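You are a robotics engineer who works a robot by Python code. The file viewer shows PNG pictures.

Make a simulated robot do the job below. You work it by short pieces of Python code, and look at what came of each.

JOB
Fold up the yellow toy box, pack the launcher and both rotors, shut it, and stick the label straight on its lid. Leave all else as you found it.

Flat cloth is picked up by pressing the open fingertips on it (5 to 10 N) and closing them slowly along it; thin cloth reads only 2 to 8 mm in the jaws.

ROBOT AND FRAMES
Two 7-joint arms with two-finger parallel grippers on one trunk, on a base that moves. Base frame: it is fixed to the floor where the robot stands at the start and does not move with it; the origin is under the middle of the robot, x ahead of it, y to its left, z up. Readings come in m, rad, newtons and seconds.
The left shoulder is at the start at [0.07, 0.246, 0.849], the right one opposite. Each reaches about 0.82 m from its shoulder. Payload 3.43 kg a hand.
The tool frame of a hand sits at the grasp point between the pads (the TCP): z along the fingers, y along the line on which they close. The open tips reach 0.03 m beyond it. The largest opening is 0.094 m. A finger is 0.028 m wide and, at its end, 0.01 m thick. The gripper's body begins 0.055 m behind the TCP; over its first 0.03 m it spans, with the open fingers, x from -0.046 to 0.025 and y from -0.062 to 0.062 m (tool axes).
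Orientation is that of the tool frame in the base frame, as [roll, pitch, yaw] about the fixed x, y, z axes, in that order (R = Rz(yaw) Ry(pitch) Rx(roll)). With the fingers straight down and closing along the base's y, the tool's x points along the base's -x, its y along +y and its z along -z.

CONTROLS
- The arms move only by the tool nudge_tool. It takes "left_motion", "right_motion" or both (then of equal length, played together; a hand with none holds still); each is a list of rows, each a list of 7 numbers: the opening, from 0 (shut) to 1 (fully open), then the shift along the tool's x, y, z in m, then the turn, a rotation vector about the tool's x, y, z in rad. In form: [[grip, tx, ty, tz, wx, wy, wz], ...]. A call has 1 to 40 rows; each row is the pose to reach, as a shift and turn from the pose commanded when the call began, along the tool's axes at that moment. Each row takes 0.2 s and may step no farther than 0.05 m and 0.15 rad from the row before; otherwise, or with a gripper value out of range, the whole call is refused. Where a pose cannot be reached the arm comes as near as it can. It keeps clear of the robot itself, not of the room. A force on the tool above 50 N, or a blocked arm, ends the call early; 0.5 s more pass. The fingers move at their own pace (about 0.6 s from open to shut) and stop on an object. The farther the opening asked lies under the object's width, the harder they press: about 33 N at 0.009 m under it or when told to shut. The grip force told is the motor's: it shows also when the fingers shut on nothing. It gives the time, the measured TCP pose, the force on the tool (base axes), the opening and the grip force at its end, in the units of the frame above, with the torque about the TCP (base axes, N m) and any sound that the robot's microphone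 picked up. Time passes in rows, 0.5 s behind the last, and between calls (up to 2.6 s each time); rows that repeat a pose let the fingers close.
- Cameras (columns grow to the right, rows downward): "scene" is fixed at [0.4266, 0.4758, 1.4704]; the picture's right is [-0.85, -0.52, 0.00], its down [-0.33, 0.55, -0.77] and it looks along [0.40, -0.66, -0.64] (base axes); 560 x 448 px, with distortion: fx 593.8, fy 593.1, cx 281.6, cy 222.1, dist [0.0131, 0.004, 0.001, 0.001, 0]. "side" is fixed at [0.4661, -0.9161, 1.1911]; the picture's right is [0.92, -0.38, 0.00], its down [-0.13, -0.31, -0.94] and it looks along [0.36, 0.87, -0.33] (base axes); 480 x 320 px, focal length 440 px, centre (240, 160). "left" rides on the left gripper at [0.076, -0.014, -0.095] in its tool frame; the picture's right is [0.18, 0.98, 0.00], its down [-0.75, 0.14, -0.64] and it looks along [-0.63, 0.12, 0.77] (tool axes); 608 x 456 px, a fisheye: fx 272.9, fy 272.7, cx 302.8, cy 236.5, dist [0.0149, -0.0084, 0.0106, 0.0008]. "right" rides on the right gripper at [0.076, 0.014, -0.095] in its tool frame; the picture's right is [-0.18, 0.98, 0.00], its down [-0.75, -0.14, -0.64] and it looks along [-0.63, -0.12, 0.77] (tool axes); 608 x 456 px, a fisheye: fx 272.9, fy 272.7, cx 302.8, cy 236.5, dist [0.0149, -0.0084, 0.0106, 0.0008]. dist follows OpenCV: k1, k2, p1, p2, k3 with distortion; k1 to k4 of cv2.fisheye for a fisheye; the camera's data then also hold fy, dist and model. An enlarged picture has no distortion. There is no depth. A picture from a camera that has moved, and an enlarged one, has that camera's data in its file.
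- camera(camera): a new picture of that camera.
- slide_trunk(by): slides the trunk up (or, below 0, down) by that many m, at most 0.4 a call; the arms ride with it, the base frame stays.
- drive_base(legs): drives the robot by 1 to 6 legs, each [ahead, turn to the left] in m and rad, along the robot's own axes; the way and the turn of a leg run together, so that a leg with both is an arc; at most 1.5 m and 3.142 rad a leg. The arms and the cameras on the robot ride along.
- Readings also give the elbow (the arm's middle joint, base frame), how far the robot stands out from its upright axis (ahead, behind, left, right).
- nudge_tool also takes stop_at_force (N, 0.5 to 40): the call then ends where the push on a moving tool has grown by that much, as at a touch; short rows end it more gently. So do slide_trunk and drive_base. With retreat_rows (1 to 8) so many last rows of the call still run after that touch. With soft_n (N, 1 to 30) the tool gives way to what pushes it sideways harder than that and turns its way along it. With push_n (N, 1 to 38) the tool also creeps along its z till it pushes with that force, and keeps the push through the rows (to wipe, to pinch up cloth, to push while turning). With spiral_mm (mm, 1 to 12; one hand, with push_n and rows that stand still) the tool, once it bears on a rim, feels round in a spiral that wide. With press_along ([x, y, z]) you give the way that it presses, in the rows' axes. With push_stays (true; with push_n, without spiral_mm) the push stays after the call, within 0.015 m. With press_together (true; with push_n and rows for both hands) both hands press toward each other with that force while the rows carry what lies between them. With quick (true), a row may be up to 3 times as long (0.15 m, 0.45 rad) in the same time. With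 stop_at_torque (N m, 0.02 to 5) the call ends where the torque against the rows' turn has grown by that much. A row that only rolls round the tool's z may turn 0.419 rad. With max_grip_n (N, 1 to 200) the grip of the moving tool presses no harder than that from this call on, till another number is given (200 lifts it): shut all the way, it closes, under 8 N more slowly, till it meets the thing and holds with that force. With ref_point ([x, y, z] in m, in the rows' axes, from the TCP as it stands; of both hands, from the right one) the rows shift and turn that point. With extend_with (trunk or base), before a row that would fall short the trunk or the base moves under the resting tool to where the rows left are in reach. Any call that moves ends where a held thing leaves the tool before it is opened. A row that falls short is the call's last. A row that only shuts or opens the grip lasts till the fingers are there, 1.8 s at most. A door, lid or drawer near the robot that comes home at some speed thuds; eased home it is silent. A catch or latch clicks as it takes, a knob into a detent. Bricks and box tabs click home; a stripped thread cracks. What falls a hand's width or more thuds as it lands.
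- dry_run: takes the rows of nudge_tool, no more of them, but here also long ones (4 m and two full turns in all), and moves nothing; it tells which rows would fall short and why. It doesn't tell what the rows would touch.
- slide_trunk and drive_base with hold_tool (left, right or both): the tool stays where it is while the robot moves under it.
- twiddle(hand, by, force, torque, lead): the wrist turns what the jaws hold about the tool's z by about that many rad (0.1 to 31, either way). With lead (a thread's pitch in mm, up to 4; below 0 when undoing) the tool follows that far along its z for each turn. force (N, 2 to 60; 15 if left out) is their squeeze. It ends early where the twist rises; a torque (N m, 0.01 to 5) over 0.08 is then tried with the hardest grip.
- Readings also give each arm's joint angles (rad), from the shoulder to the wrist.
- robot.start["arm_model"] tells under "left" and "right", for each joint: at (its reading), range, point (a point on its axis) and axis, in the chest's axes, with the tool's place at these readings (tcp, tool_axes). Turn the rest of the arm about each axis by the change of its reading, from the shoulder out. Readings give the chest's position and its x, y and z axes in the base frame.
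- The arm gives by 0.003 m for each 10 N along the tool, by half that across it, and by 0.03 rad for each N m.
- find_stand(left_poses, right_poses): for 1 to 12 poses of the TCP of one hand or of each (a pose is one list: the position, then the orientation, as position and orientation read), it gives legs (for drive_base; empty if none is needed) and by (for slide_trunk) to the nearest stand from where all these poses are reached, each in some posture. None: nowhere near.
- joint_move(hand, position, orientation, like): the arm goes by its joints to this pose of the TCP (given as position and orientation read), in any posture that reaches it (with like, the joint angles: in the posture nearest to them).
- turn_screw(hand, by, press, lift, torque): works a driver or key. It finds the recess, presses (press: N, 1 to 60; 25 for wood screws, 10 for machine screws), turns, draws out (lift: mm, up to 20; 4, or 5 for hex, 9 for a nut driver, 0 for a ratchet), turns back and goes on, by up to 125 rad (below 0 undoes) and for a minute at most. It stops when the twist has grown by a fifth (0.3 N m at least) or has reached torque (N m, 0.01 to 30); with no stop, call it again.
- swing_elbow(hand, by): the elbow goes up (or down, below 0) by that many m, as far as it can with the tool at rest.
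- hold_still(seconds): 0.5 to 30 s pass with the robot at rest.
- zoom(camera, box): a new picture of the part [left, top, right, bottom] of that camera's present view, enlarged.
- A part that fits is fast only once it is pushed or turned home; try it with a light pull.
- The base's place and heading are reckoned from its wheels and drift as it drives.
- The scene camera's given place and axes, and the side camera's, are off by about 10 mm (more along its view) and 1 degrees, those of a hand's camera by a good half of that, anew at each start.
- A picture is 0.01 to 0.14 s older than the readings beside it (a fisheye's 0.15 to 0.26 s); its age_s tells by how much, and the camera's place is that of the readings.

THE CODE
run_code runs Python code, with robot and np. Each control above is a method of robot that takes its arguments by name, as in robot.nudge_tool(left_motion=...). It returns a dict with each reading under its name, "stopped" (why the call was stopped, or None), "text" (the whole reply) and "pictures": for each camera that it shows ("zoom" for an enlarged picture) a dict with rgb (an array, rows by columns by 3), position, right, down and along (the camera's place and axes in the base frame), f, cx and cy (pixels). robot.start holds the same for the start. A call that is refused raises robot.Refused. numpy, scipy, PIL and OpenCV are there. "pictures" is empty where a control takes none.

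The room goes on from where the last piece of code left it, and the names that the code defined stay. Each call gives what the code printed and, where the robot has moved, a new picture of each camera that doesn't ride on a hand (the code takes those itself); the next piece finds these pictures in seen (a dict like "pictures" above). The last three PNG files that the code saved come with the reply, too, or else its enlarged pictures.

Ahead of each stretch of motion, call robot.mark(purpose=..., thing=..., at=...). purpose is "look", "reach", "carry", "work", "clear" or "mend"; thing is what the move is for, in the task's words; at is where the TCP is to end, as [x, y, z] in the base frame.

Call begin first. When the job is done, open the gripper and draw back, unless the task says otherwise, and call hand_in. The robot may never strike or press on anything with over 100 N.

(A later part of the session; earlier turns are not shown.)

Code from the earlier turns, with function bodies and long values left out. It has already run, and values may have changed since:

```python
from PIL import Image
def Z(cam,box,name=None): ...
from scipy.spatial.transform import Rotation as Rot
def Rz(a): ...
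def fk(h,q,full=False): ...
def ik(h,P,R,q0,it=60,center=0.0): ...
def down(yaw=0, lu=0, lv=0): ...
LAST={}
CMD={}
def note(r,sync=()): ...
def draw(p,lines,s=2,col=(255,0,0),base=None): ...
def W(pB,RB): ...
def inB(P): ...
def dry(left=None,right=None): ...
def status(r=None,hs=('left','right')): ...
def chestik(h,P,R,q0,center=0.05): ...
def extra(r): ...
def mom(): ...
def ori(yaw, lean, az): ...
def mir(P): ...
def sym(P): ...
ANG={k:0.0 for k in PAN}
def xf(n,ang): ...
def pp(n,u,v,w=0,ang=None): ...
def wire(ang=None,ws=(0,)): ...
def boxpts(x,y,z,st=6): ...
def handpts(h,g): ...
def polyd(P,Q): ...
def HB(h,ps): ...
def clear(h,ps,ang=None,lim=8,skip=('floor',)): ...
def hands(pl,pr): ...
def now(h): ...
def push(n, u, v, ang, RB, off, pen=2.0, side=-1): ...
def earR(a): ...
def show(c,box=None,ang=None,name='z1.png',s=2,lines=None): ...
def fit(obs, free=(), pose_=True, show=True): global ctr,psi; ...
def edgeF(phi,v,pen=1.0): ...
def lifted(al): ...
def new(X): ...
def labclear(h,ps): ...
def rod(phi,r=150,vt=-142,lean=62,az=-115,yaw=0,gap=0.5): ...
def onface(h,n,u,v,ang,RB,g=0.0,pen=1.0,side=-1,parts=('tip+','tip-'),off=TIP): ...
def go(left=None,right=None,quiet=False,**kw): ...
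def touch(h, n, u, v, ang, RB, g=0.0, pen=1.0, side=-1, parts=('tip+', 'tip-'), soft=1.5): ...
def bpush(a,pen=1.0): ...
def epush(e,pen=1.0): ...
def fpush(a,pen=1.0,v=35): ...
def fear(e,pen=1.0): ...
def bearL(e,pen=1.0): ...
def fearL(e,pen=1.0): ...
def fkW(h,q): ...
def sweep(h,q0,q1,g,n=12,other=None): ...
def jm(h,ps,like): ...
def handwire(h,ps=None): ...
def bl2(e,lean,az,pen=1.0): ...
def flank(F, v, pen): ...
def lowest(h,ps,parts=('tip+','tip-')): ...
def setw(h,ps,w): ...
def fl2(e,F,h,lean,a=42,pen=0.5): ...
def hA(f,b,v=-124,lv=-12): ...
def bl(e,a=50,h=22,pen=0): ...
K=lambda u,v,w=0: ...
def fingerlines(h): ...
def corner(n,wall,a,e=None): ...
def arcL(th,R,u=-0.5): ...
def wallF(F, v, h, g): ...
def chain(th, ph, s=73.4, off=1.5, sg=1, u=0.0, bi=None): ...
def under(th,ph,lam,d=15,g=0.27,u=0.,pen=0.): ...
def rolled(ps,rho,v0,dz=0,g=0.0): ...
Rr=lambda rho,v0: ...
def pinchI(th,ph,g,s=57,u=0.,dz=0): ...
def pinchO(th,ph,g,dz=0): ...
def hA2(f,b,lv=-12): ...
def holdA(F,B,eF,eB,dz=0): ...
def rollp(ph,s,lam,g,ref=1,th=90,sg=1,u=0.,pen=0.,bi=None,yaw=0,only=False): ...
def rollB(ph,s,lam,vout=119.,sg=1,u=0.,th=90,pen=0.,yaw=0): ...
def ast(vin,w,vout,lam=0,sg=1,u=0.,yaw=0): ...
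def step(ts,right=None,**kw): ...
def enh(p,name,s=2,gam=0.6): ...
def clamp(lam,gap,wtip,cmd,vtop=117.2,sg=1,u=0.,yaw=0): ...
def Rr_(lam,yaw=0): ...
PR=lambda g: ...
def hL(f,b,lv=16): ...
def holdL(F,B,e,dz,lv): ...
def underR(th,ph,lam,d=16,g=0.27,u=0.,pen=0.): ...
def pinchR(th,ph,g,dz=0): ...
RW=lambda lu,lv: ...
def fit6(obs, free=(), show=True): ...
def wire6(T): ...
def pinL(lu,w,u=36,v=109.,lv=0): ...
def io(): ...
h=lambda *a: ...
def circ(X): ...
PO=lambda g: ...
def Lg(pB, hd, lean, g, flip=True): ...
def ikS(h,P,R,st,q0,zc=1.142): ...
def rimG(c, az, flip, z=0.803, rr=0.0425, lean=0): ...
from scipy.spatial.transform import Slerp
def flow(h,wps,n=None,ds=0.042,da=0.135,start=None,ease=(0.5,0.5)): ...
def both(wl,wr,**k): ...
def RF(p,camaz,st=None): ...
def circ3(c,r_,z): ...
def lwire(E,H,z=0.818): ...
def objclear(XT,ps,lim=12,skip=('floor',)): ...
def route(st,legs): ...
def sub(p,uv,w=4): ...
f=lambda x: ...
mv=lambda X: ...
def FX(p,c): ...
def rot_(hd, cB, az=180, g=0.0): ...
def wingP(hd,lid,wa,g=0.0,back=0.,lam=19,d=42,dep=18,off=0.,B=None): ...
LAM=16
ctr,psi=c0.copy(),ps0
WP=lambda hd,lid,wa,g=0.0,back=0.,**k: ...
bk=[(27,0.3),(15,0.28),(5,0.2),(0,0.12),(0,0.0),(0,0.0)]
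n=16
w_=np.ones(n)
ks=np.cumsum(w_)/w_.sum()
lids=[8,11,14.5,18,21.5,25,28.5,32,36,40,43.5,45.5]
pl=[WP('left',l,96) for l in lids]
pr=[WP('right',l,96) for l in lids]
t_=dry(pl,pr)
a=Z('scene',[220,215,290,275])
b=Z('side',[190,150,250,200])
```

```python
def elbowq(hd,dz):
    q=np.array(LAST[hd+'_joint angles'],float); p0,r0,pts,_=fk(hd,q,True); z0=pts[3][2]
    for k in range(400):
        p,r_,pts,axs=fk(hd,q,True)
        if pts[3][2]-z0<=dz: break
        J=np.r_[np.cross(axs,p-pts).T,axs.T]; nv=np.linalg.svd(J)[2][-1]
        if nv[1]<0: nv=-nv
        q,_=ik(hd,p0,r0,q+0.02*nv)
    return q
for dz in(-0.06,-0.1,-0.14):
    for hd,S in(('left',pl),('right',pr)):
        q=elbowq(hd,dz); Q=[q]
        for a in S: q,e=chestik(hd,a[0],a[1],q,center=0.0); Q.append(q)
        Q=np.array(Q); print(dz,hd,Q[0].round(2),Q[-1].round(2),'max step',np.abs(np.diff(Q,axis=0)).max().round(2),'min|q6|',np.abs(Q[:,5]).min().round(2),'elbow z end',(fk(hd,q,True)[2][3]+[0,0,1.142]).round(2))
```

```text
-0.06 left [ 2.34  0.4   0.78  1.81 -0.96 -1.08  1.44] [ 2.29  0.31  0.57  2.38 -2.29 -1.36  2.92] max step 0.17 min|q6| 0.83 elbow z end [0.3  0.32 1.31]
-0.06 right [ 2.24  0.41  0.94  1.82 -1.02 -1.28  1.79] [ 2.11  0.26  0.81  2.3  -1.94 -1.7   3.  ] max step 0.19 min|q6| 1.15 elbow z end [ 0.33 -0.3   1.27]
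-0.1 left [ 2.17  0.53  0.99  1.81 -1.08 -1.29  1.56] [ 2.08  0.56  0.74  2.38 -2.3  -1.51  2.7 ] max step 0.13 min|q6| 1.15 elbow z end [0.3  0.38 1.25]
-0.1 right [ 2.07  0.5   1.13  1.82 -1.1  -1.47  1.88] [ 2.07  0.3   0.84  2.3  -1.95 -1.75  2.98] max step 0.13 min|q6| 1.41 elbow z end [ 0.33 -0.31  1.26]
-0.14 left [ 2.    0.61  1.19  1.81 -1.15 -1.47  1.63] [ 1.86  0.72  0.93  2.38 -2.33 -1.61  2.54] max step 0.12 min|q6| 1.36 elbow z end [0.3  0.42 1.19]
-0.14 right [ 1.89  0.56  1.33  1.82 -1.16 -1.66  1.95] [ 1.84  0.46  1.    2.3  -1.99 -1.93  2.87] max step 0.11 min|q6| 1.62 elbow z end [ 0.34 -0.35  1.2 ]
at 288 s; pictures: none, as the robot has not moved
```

```python
r=robot.swing_elbow(hand='left',by=-0.12); note(r); extra(r)
r=robot.swing_elbow(hand='right',by=-0.14); note(r); extra(r); status(); print(LAST['left_elbow'],LAST['right_elbow'])
for hd,S in(('left',pl),('right',pr)):
    q=np.array(LAST[hd+'_joint angles']); Q=[q]
    for a in S: q,e=chestik(hd,a[0],a[1],q,center=0.0); Q.append(q)
    Q=np.array(Q); print(hd,Q[0].round(2),Q[-1].round(2),'max step',np.abs(np.diff(Q,axis=0)).max().round(2))
t_=dry(pl,pr)
p3=show('right',name='z1.png'); p4=show('left',name='z3.png')
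```

```text
>> None | stops so far: 1, the hardest at 54 N
 >> None | stops so far: 1, the hardest at 54 N
 l tcp [ 25.6  94.8 199.2] err [ 0.9 -1.  -0.2] 0.007 F [ 0.3 -1.8  0.1] T [ 0.   -0.06 -0.13] gap 0.0018 32.6 q [ 2.1  0.6  1.1  1.8 -1.1 -1.4  1.6]
 r tcp [ 23.6 -95.6 200.3] err [-1.1  0.2  0.9] 0.006 F [-0.4  0.4  0.2] T [-0.07  0.01  0.11] gap 0.0021 32.9 q [ 1.9  0.6  1.3  1.8 -1.2 -1.6  1.9]
[0.5965, 0.2658, 1.2561] [0.4292, -0.4705, 1.2218]
left [ 2.09  0.57  1.09  1.8  -1.11 -1.39  1.59] [ 1.97  0.65  0.84  2.38 -2.32 -1.56  2.61] max step 0.12
right [ 1.92  0.55  1.3   1.82 -1.15 -1.63  1.94] [ 1.88  0.44  0.98  2.3  -1.98 -1.9   2.88] max step 0.11
DRY 12 every row is in reach
at 292 s; pictures: scene, side, z1.png, z3.png
```

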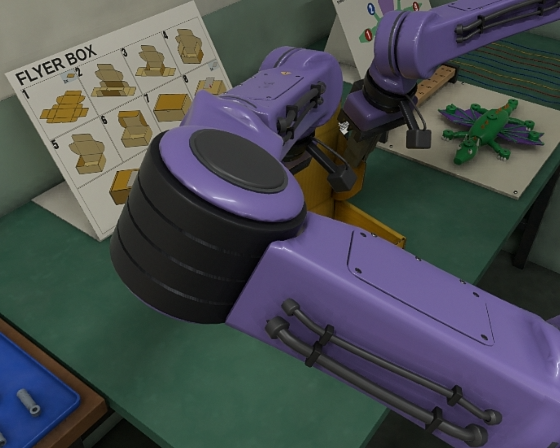

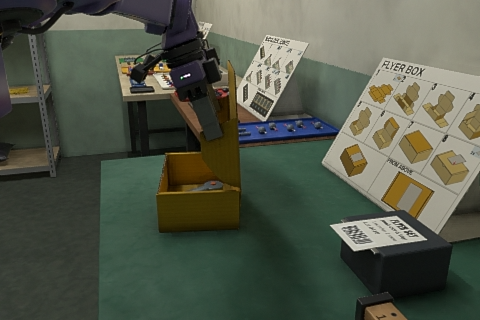

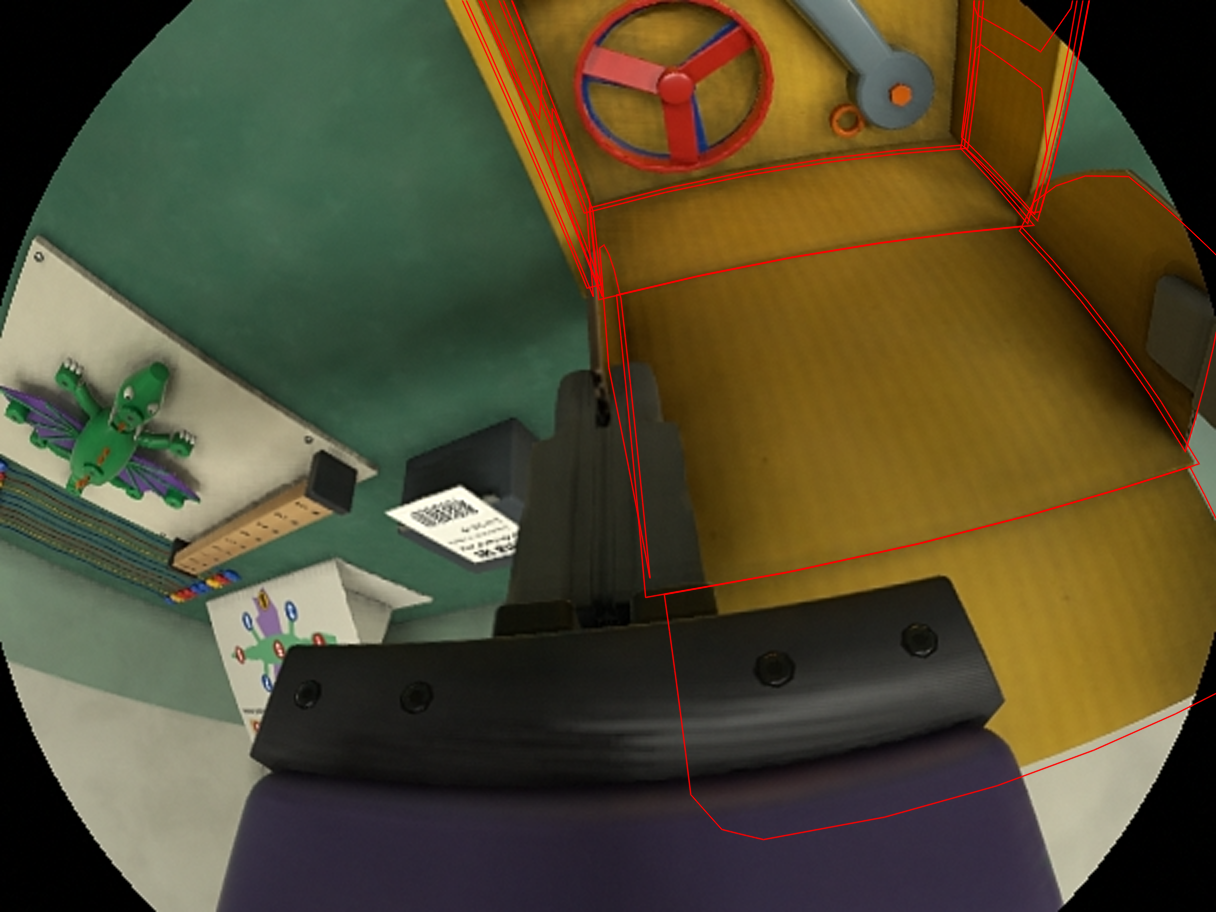

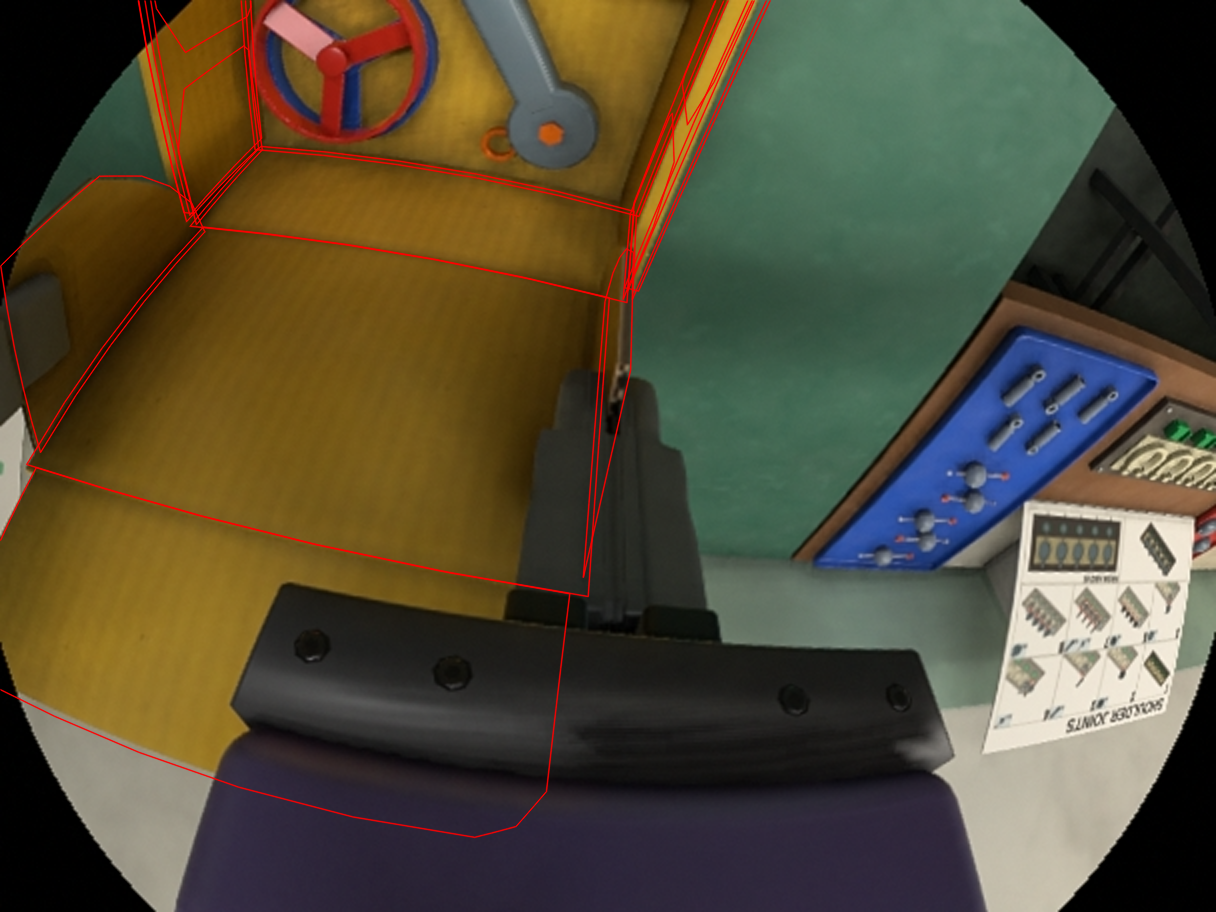

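```python
r=go(pl[:8],pr[:8])
Fm=max(np.linalg.norm(LAST[h_+'_wrist_force']) for h_ in('left','right')); ANG['lid']=32
if Fm<6 and not r['stopped']:
    r=go(pl[8:],pr[8:]); ANG['lid']=45.5
p3=show('right',name='z1.png'); p4=show('left',name='z3.png'); p2=show('side',[110,80,290,240],name='z2.png')
```

```text
>> None | stops so far: 1, the hardest at 54 N
 l tcp [-22.9  93.9 163.5] err [ 2.6 -1.9 -0.2] 0.011 F [ 1.9 -2.2  4.1] T [ 0.11 -0.17 -0.13] gap 0.0018 33.1 q [ 2.1  0.7  0.9  2.3 -1.9 -1.3  2.3]
 r tcp [-25.9 -96.3 162.9] err [-0.3 -0.6 -0.8] 0.012 F [2.  2.4 1.1] T [-0.03 -0.32  0.14] gap 0.0021 32.7 q [ 1.9  0.5  1.1  2.2 -1.8 -1.7  2.5]
 >> None | stops so far: 1, the hardest at 54 N
 l tcp [-43.   94.9 139.1] err [ 0.9 -0.9  1.8] 0.007 F [ 1.8 -0.2  4.3] T [ 0.18 -0.22 -0.02] gap 0.0018 33.0 q [ 2.   0.6  0.8  2.4 -2.3 -1.6  2.6]
 r tcp [-46.2 -95.6 137.7] err [-2.2  0.1  0.4] 0.009 F [0.1 0.1 0.3] T [-0.06 -0.    0.01] gap 0.0021 33.2 q [ 1.9  0.4  1.   2.3 -2.  -1.9  2.9]
at 295 s; pictures: scene, side, z1.png, z3.png, z2.png
```

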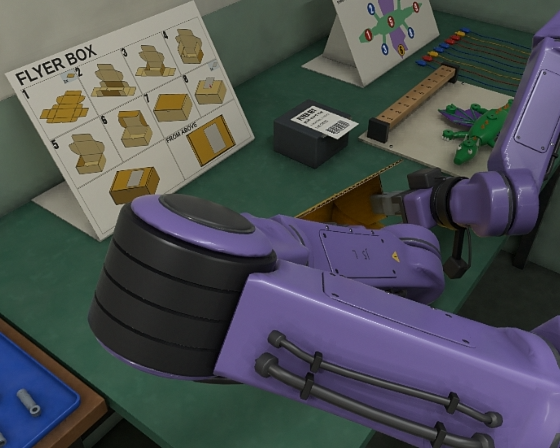

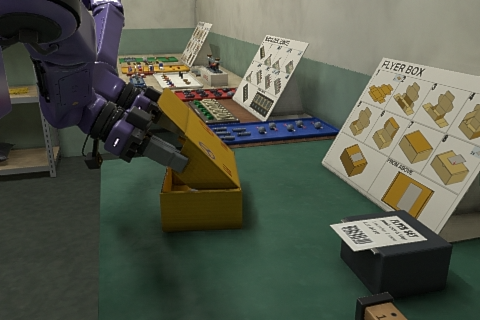

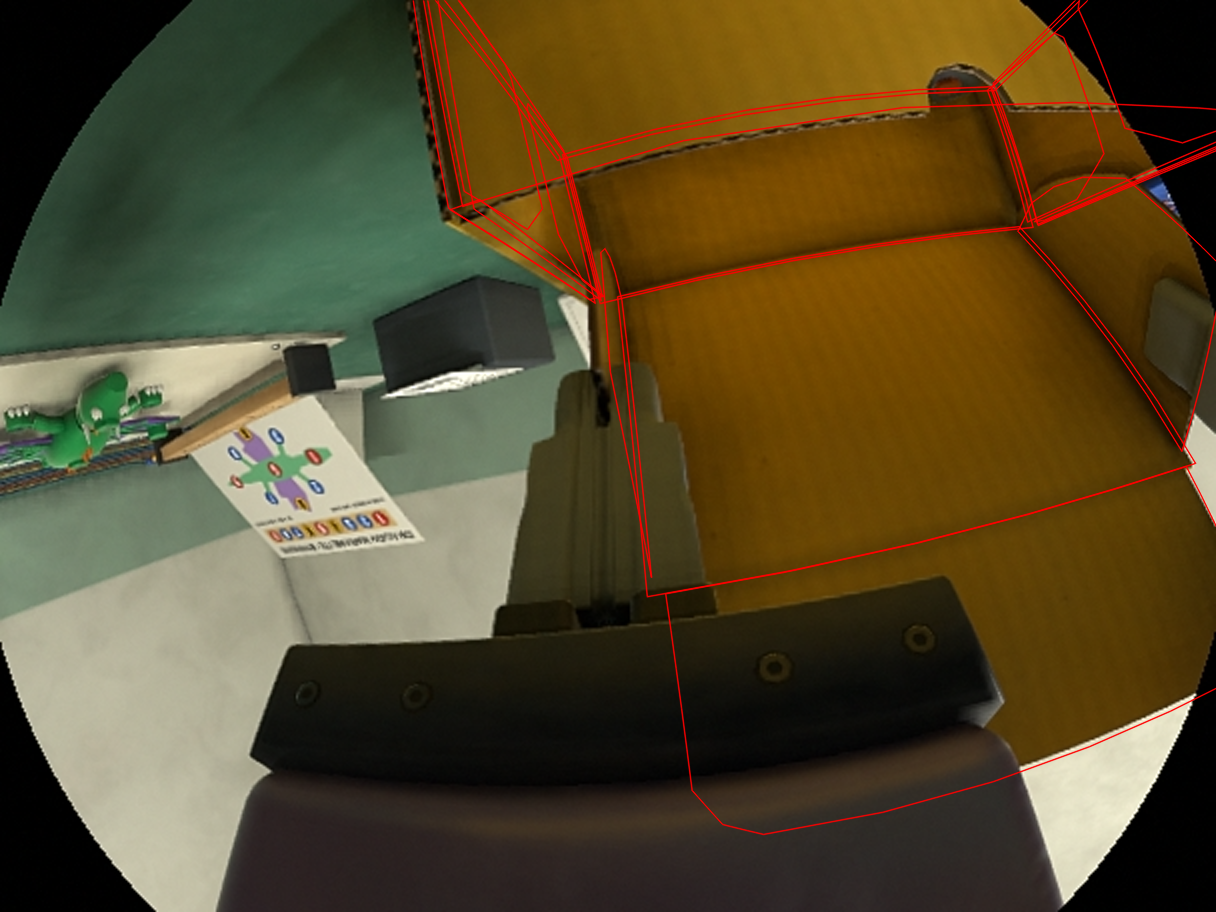

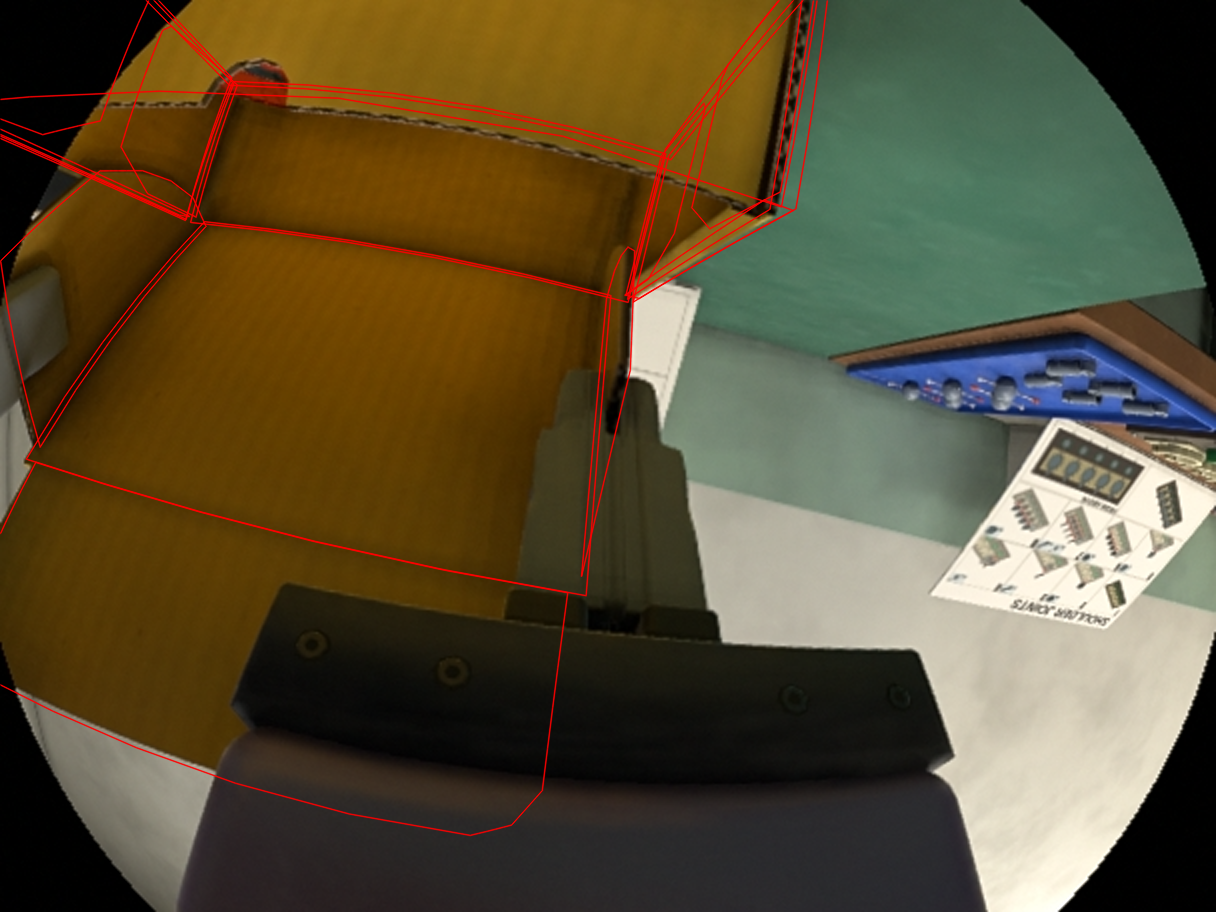

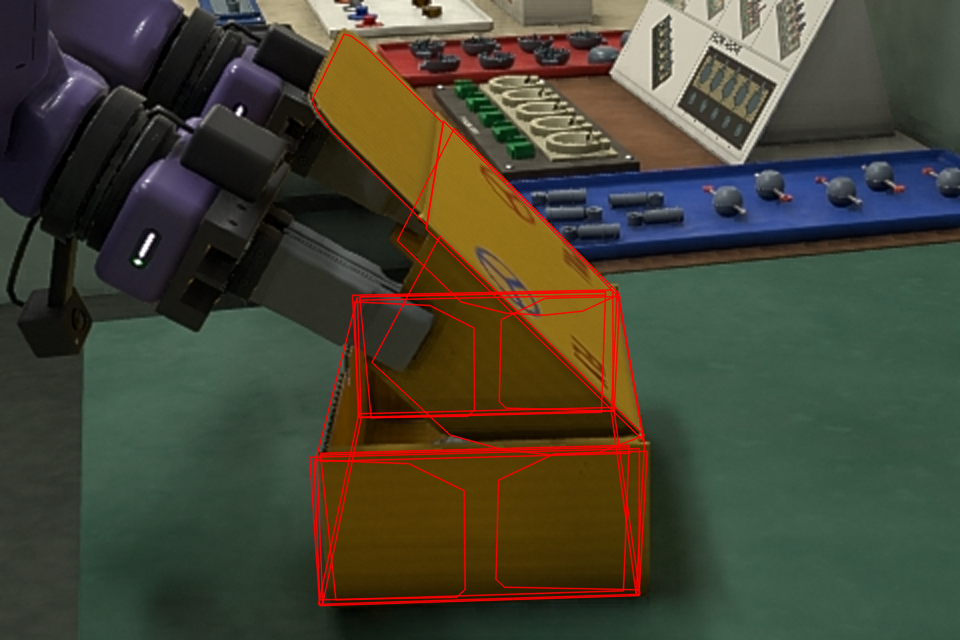

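```python
a=Z('side',[160,160,250,220]); enh(a,'z2.png',2,0.5)
b=Z('left',[10,50,130,150]); enh(b,'z3.png',1,0.6)
c=Z('right',[490,50,608,150]); enh(c,'z1.png',1,0.6)
```

```text
at 295 s; pictures: z2.png, z3.png, z1.png
```

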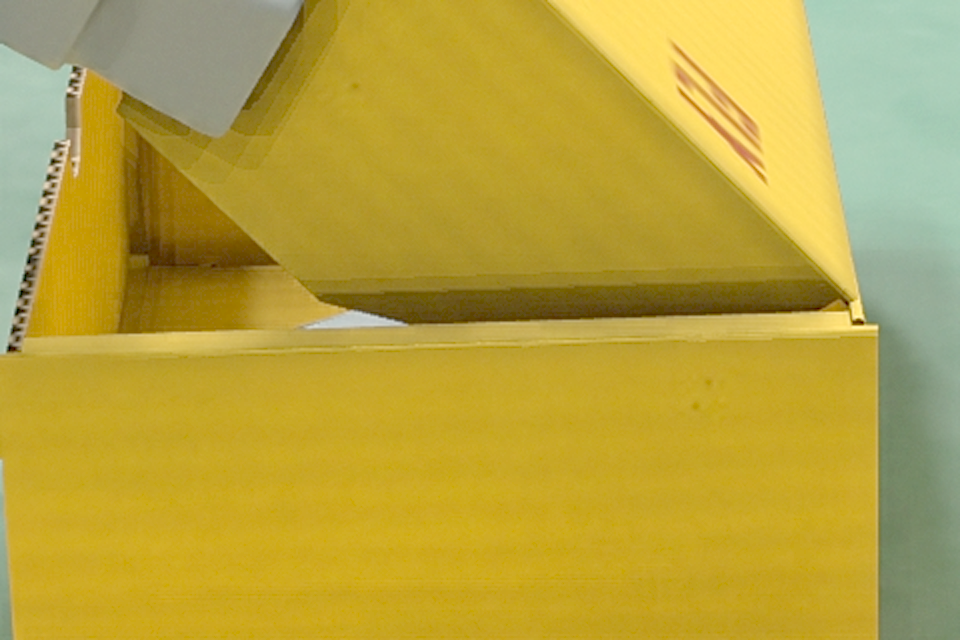

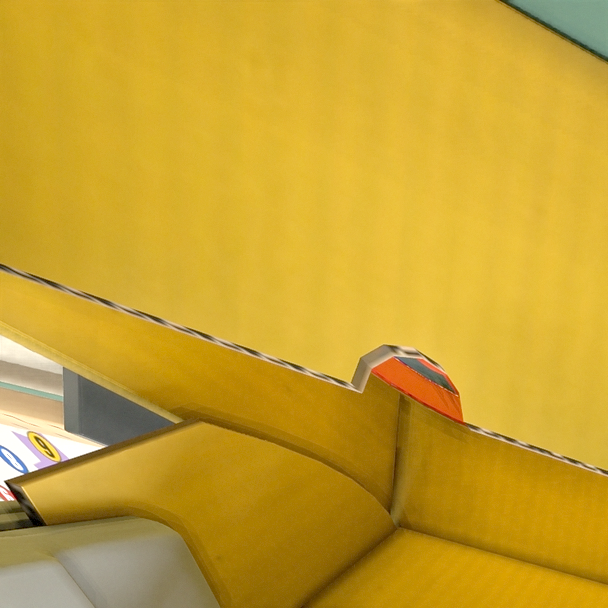

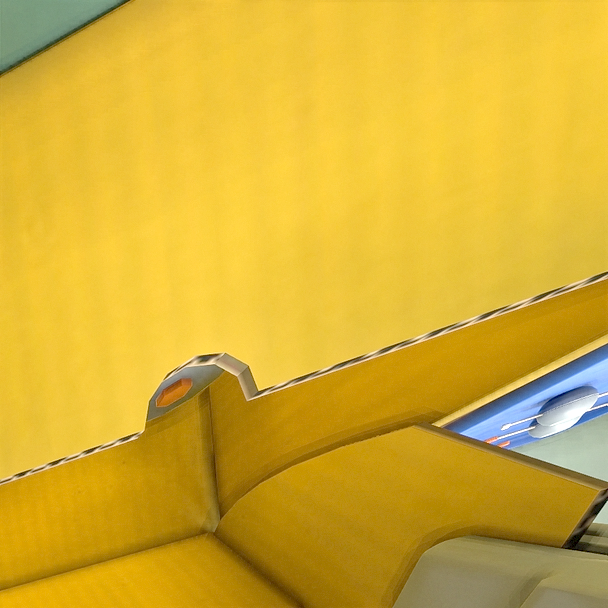

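```python
aS=FX(a,'side')
obs=[(aS,'oR',K(73,-186,-2.5),(878,328)),(p2,'oR',K(-73,-186,-2.5),(318,455)),(p2,'oR',K(-73,-113,-3),(325,603)),(p2,'oR',K(73,-113,-3),(648,593)),(p2,'lid',K(286.4,-100.5,-2.5),(421,216)),(aS,'lid',K(147.6,-100.5,-2),(852,300)),(aS,'wR',K(208.4,-165.7,-2.5),(319,298)),(aS,'wR',K(257.6,-165.7,-2.5),(119,108)),
(p3,'F',K(-146.8,-108.7,-1.5),(452,216)),(p4,'F',K(-146.8,108.7,-1.5),(768,212)),(p3,'lid',K(286.4,100.5),(1192,463)),(p4,'lid',K(286.4,-100.5),(27,463))]
fit(obs,['B','lid','F','wR'])
Image.fromarray(draw(p2,wire())).save('z2.png'); Image.fromarray(draw(p4,wire())).save('z3.png')
print('hinge',pp('lid',147.6,0,-1.5),'H',pp('lid',286.4,0,-1.5),'alpha',180-ANG['B']-ANG['lid'])
```

```text
shift [ 3.9 -1.1  0. ] turn -0.06 {'B': 93.0, 'lid': 38.5, 'F': 91.0, 'wR': 97.4} res(mm) [-0.5  4.6 -0.3  2.8  1.1  2.5 -0.1  2.5  2.8  3.  -0.2  3.7  0.9  0.9 -0.  -0.7  3.8 -2.   1.6 -1.6  1.8  2.8 -2.3  0.7]
hinge [69.4114  0.     72.6982] H [-22.5602   0.     176.6532] alpha 48.5
at 295 s; pictures: z2.png, z3.png
```

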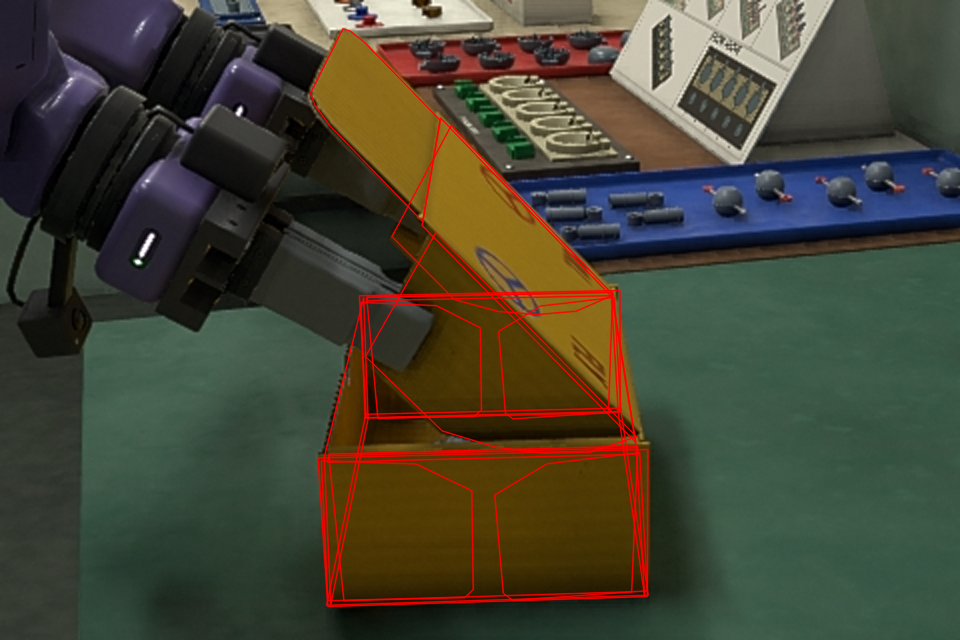

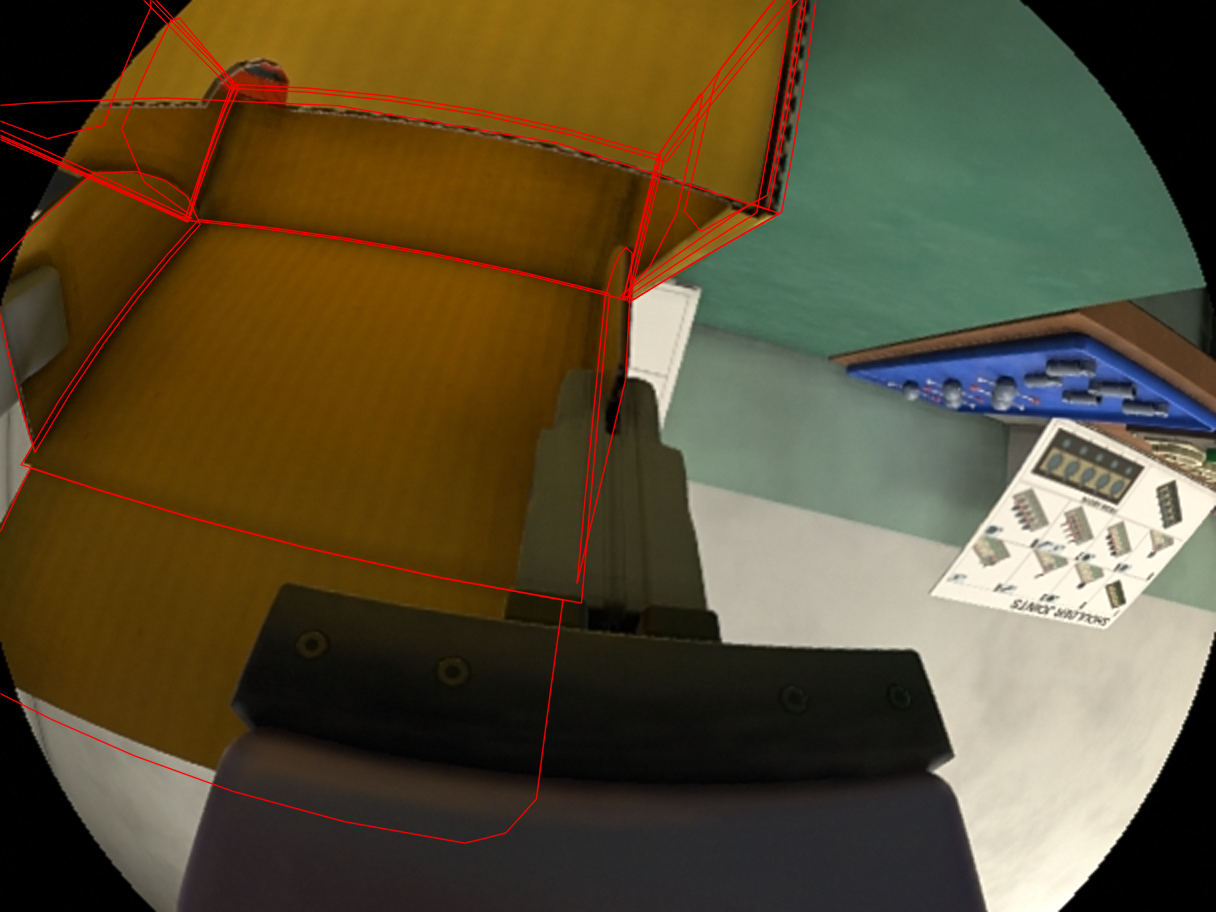

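```python
ANG.update(B=92.5,lid=40,wL=96,wR=96,F=91)
def lidL(al,s=60,v=45,pen=0.5,lu=0,g=0.0,yaw=-90): return touch('left','lid',147.6+s,v,{'lid':180-ANG['B']-al},down(yaw,lu,0),g,pen)
P0,R0=CMD['left']; ax=-R0[:,2]; ev=Rz(psi)@[0,1,0]; g=0.19
RB0=Rz(psi).T@R0; SL=Slerp([0,1],Rot.from_matrix([RB0,down(-90)]))
wl=[(P0+ax*0.028+ev*0.003,R0,g,0.02),(P0+ax*0.036+ev*0.04,R0,g,0.03),(*W((-50,178,175),SL(0.3).as_matrix()),0.1),(*W((10,165,195),SL(0.7).as_matrix()),0.0),(*W((44,85,180),SL(0.97).as_matrix()),0.0),lidL(47.5,pen=-12)+(0.03,),lidL(47.5,pen=0)+(0.007,)]
pl=[(P0,R0,g)]*2+flow('left',wl,start=(P0,R0,g))
q=np.array(LAST['left_joint angles'])
for a in pl:
    q,e=chestik('left',a[0],a[1],q,center=0.0); print(inB(a[0]).round(0),clear('left',a,{'wL':89},lim=14),hands(a,now('right')),q.round(1))
t_=dry(pl)
```

```text
[-48.  97. 137.] {'tip+:wL': 1.7, 'fin+:wL': 2.7, 'tip-:wL': 9.1, 'fin-:wL': 9.5} 67.3 [ 2.   0.6  0.8  2.4 -2.3 -1.6  2.6]
[-48.  97. 137.] {'tip+:wL': 1.7, 'fin+:wL': 2.7, 'tip-:wL': 9.1, 'fin-:wL': 9.5} 67.3 [ 2.   0.6  0.8  2.4 -2.3 -1.6  2.6]
[-59.  95. 144.] {'tip+:wL': 0.0, 'tip-:wL': 11.5} 65.3 [ 2.   0.6  0.8  2.4 -2.3 -1.6  2.6]
[-72. 100. 152.] {'tip+:wL': 10.2, 'tip-:wL': 9.2} 71.1 [ 2.   0.7  0.8  2.5 -2.3 -1.6  2.6]
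[-78. 131. 155.] {} 102.9 [ 2.1  0.8  0.7  2.5 -2.4 -1.5  2.6]
[-77. 147. 159.] {} 124.0 [ 2.2  0.9  0.7  2.5 -2.4 -1.3  2.3]
[-71. 159. 164.] {} 142.7 [ 2.3  1.   0.6  2.5 -2.4 -1.1  2. ]
[-63. 169. 168.] {} 154.7 [ 2.5  1.   0.5  2.5 -2.3 -1.   1.8]
[-55. 176. 173.] {} 163.6 [ 2.6  1.   0.4  2.4 -2.1 -0.8  1.5]
[-46. 179. 177.] {} 169.4 [ 2.6  0.9  0.4  2.4 -2.  -0.7  1.2]
[-35. 181. 181.] {} 173.9 [ 2.7  0.8  0.3  2.3 -1.7 -0.5  0.9]
[-23. 180. 186.] {} 177.4 [ 2.7  0.7  0.3  2.2 -1.3 -0.5  0.5]
[-11. 178. 190.] {} 179.9 [ 2.6  0.7  0.4  2.1 -1.1 -0.6  0.2]
[  0. 173. 193.] {} 180.9 [ 2.5  0.7  0.5  2.  -0.9 -0.8 -0. ]
[  8. 167. 195.] {} 179.8 [ 2.4  0.7  0.6  1.9 -0.8 -0.9 -0.1]
[ 15. 156. 194.] {} 174.0 [ 2.4  0.6  0.7  1.8 -0.7 -1.  -0.2]
[ 24. 137. 192.] {} 160.7 [ 2.3  0.5  0.7  1.7 -0.7 -1.1 -0.3]
[ 34. 113. 187.] {} 144.4 [ 2.2  0.4  0.8  1.6 -0.6 -1.2 -0.4]
[ 43.  89. 181.] {} 129.3 [ 2.2  0.3  0.8  1.4 -0.5 -1.3 -0.4]
[ 49.  60. 168.] {} 108.4 [ 2.1  0.2  0.8  1.3 -0.5 -1.4 -0.4]
[ 48.  45. 155.] {'tip-:lid': 10.0} 95.1 [ 2.1  0.2  0.8  1.3 -0.5 -1.4 -0.4]
[ 43.  44. 149.] {'tip+:lid': 10.0, 'tip-:lid': 2.7, 'fin-:lid': 13.8} 90.1 [ 2.1  0.2  0.8  1.3 -0.5 -1.4 -0.4]
[ 40.  45. 148.] {'tip+:lid': 7.4, 'tip-:lid': 0.0, 'fin-:lid': 11.2} 88.6 [ 2.1  0.2  0.8  1.4 -0.5 -1.3 -0.4]
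DRY 23 left hand would fall short: row 5, 6, 7 (row 5: joint 4 at its end (1 is at the shoulder); short by 0.01 m and 0.0 rad; another posture of the arm reaches the last pose; with extend_with the robot looks for a place from which the rows are in reach)
at 295 s; pictures: scene, side
```

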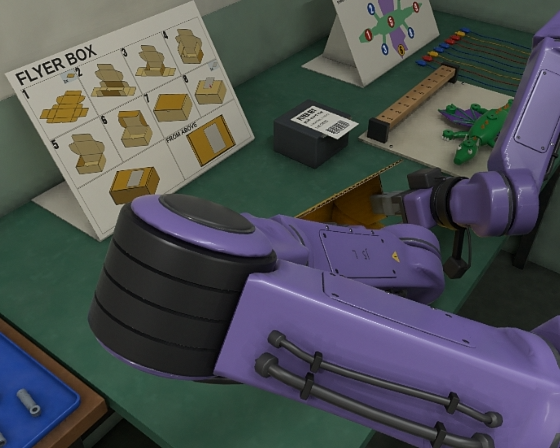

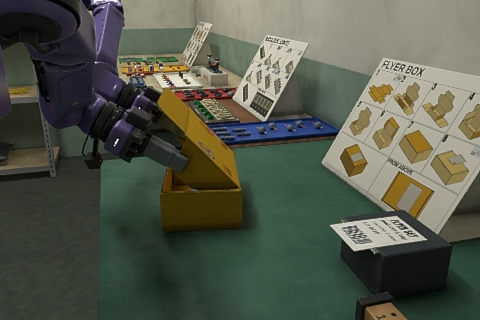

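```python
g=0.24; ez=np.array([0,0,1.])
wl=[(P0+ax*0.024+ev*0.007-ez*0.002,R0,g,0.018),(P0+ax*0.026+ev*0.03-ez*0.008,R0,g,0.024),(P0+ax*0.006+ev*0.068-ez*0.004,R0,0.2),(*W((-25,182,172),SL(0.3).as_matrix()),0.1),(*W((20,160,195),SL(0.7).as_matrix()),0.0),(*W((46,85,180),SL(0.97).as_matrix()),0.0),lidL(47.5,pen=-12)+(0.03,),lidL(47.5,pen=0)+(0.007,)]
P1=P0+ev*0.003
pl=[(P0+ev*0.001,R0,g),(P1,R0,g)]+flow('left',wl,start=(P1,R0,g))
q=np.array(LAST['left_joint angles'])
for a in pl:
    q,e=chestik('left',a[0],a[1],q,center=0.0); print(inB(a[0]).round(0),clear('left',a,{'wL':89},lim=14),hands(a,now('right')),q.round(2))
t_=dry(pl)
```

```text
[-48.  98. 137.] {'tip+:wL': 5.1, 'fin+:wL': 5.2, 'tip-:wL': 10.4, 'fin-:wL': 10.8} 68.3 [ 1.99  0.65  0.82  2.38 -2.32 -1.55  2.62]
[-48. 100. 137.] {'tip+:wL': 7.1, 'fin+:wL': 7.1, 'tip-:wL': 8.4, 'fin-:wL': 8.8} 70.3 [ 1.99  0.65  0.82  2.38 -2.32 -1.54  2.62]
[-59.  98. 144.] {'tip+:wL': 5.6, 'tip-:wL': 10.3} 68.9 [ 2.01  0.66  0.83  2.42 -2.29 -1.58  2.63]
[-69. 105. 148.] {'tip+:wL': 13.6, 'tip-:wL': 3.6} 76.4 [ 2.03  0.7   0.81  2.47 -2.3  -1.59  2.63]
[-69. 131. 142.] {'tip-:wL': 6.3} 101.8 [ 2.06  0.8   0.73  2.49 -2.4  -1.52  2.57]
[-52. 165. 136.] {} 136.9 [ 2.12  0.92  0.63  2.45 -2.53 -1.34  2.44]
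[-43. 172. 141.] {} 152.2 [ 2.23  0.94  0.56  2.43 -2.52 -1.14  2.22]
[-37. 176. 150.] {} 162.3 [ 2.35  0.95  0.5   2.4  -2.45 -0.96  1.98]
[-32. 179. 161.] {} 167.1 [ 2.48  0.91  0.43  2.37 -2.33 -0.79  1.75]
[-27. 181. 170.] {} 171.9 [ 2.59  0.82  0.36  2.32 -2.19 -0.62  1.51]
[-20. 183. 176.] {} 176.3 [ 2.66  0.67  0.28  2.26 -2.02 -0.41  1.25]
[-12. 183. 181.] {} 179.6 [ 2.74  0.28  0.12  2.18 -1.7  -0.    0.88]
[ -2. 180. 186.] {} 181.6 [ 2.74 -0.16 -0.05  2.1  -1.92  0.47  1.03]
[  7. 176. 191.] {} 182.1 [ 2.71 -0.24 -0.09  2.01 -2.14  0.61  1.12]
[ 14. 169. 194.] {} 180.9 [ 2.68 -0.31 -0.12  1.92 -2.3   0.73  1.15]
[ 19. 161. 195.] {} 177.5 [ 2.65 -0.36 -0.14  1.84 -2.43  0.84  1.16]
[ 24. 150. 194.] {} 170.2 [ 2.61 -0.4  -0.14  1.76 -2.55  0.93  1.16]
[ 30. 131. 191.] {} 157.6 [ 2.57 -0.4  -0.1   1.66 -2.71  0.99  1.2 ]
[ 38. 110. 187.] {} 143.1 [ 2.52 -0.4  -0.06  1.55 -2.86  1.07  1.24]
[ 45.  87. 181.] {} 129.6 [ 2.44 -0.4  -0.09  1.43 -2.86  1.19  1.18]
[ 50.  59. 167.] {} 108.2 [ 2.38 -0.4  -0.09  1.34 -2.86  1.22  1.21]
[ 48.  45. 155.] {'tip-:lid': 9.7} 94.8 [ 2.36 -0.4  -0.07  1.32 -2.86  1.22  1.24]
[ 43.  44. 149.] {'tip+:lid': 9.8, 'tip-:lid': 2.5, 'fin-:lid': 13.6} 89.9 [ 2.37 -0.4  -0.05  1.35 -2.86  1.19  1.25]
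[ 40.  45. 148.] {'tip+:lid': 7.4, 'tip-:lid': 0.0, 'fin-:lid': 11.2} 88.6 [ 2.37 -0.4  -0.04  1.36 -2.86  1.18  1.25]
DRY 24 every row is in reach
at 295 s; pictures: scene, side
```

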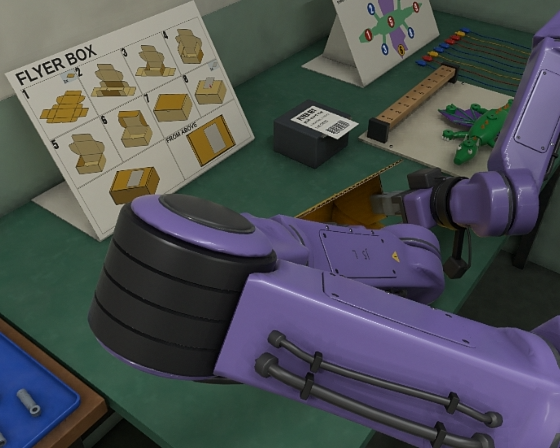

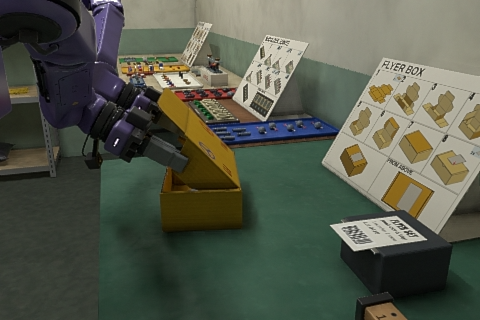

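```python
wl=[(P0+ax*0.025+ev*0.007-ez*0.001,R0,g,0.018),(P0+ax*0.028+ev*0.028-ez*0.008,R0,g,0.024),(P0+ax*0.008+ev*0.064-ez*0.004,R0,0.2),(*W((-25,180,175),down(0,-38,-5)),0.1),(*W((20,165,200),down(-30,-12,-5)),0.0),(*W((46,90,182),down(-75,0,-1)),0.0),lidL(47.5,pen=-12)+(0.03,),lidL(47.5,pen=0)+(0.007,)]
pl=[(P0+ev*0.001,R0,g),(P1,R0,g)]+flow('left',wl,start=(P1,R0,g),da=0.142)
q=np.array(LAST['left_joint angles'])
for a in pl:
    q,e=chestik('left',a[0],a[1],q,center=0.0); print(inB(a[0]).round(0),clear('left',a,{'wL':89},lim=14),hands(a,now('right')),q.round(2))
t_=dry(pl)
```

```text
[-48.  98. 137.] {'tip+:wL': 5.1, 'fin+:wL': 5.2, 'tip-:wL': 10.4, 'fin-:wL': 10.8} 68.3 [ 1.99  0.65  0.82  2.38 -2.32 -1.55  2.62]
[-48. 100. 137.] {'tip+:wL': 7.1, 'fin+:wL': 7.1, 'tip-:wL': 8.4, 'fin-:wL': 8.8} 70.3 [ 1.99  0.65  0.82  2.38 -2.32 -1.54  2.62]
[-58.  98. 144.] {'tip+:wL': 5.5, 'tip-:wL': 10.4} 68.7 [ 2.01  0.66  0.83  2.42 -2.29 -1.58  2.63]
[-70. 104. 149.] {'tip+:wL': 12.7, 'tip-:wL': 5.4} 75.1 [ 2.03  0.7   0.81  2.47 -2.29 -1.6   2.63]
[-71. 128. 143.] {'tip-:wL': 4.3} 99.2 [ 2.06  0.79  0.74  2.5  -2.39 -1.54  2.58]
[-53. 162. 138.] {} 132.2 [ 2.12  0.9   0.64  2.45 -2.49 -1.36  2.45]
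[-41. 171. 148.] {} 143.8 [ 2.25  0.89  0.63  2.4  -2.28 -1.2   2.21]
[-32. 177. 165.] {} 153.0 [ 2.38  0.84  0.61  2.34 -2.01 -1.09  1.96]
[-23. 181. 176.] {} 159.4 [ 2.45  0.78  0.61  2.25 -1.74 -1.03  1.7 ]
[-13. 182. 184.] {} 168.1 [ 2.46  0.74  0.62  2.16 -1.53 -0.99  1.41]
[ -2. 180. 190.] {} 172.4 [ 2.44  0.7   0.65  2.06 -1.31 -1.02  1.16]
[  8. 176. 196.] {} 174.6 [ 2.4   0.65  0.7   1.95 -1.12 -1.1   0.95]
[ 16. 171. 199.] {} 174.3 [ 2.35  0.6   0.75  1.84 -0.97 -1.2   0.78]
[ 20. 164. 200.] {} 170.4 [ 2.3   0.55  0.79  1.75 -0.85 -1.3   0.66]
[ 23. 155. 199.] {} 163.9 [ 2.26  0.54  0.83  1.7  -0.81 -1.34  0.52]
[ 27. 145. 197.] {} 156.7 [ 2.21  0.52  0.87  1.65 -0.77 -1.38  0.38]
[ 32. 132. 195.] {} 149.1 [ 2.16  0.49  0.92  1.59 -0.73 -1.43  0.26]
[ 36. 118. 191.] {} 141.3 [ 2.11  0.45  0.96  1.53 -0.69 -1.47  0.13]
[ 42. 103. 186.] {} 133.5 [ 2.06  0.4   1.    1.45 -0.65 -1.53  0.01]
[ 47.  86. 180.] {} 125.2 [ 2.    0.34  1.03  1.37 -0.63 -1.58 -0.1 ]
[ 50.  57. 165.] {} 105.5 [ 1.94  0.28  1.07  1.32 -0.65 -1.56 -0.21]
[ 48.  45. 155.] {'tip-:lid': 9.7} 94.8 [ 1.91  0.26  1.09  1.32 -0.68 -1.55 -0.28]
[ 43.  44. 149.] {'tip+:lid': 9.9, 'tip-:lid': 2.6, 'fin-:lid': 13.7} 89.9 [ 1.91  0.27  1.09  1.34 -0.7  -1.53 -0.27]
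[ 40.  45. 148.] {'tip+:lid': 7.4, 'tip-:lid': 0.0, 'fin-:lid': 11.2} 88.6 [ 1.91  0.28  1.08  1.36 -0.7  -1.53 -0.27]
DRY 24 every row is in reach
at 295 s; pictures: scene, side
```

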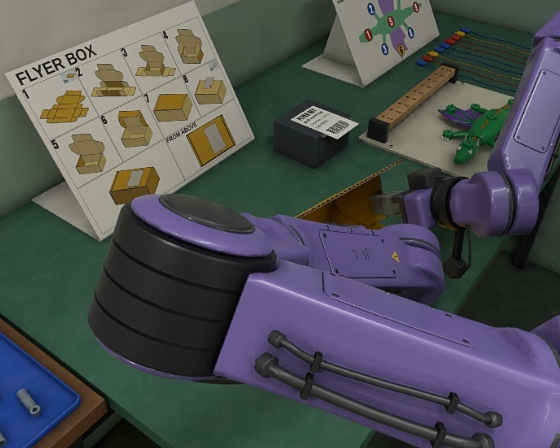

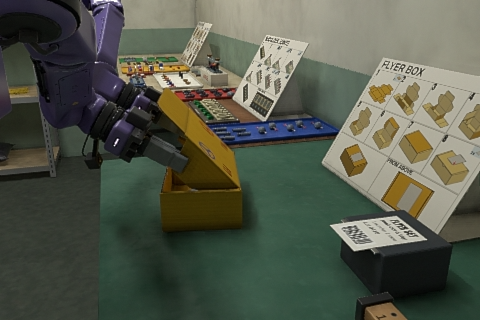

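```python
robot.mark(purpose='clear',thing="yellow toy box: the lid's left wing",at=pl[5][0].tolist())
r=go(pl[:4])
c=Z('right',[490,50,608,150]); enh(c,'z1.png',1,0.6); p4=show('left',name='z3.png',ang={'wL':89})
```

```text
>> None | stops so far: 1, the hardest at 54 N
 l tcp [-69.5 103.  149.9] err [ 0.  -1.   0.7] 0.006 F [-0.3 -0.1 -0.1] T [ 0.03  0.02 -0.04] gap 0.0227 0.0 q [ 2.   0.7  0.8  2.5 -2.3 -1.6  2.6]
 r tcp [-50.1 -94.5 138.1] err [-2.4  0.2  0.8] 0.005 F [0.3 0.  1.5] T [-0.1   0.04  0.01] gap 0.0021 33.1 q [ 1.9  0.4  1.   2.3 -2.  -1.9  2.9]
at 296 s; pictures: scene, side, z1.png, z3.png
```

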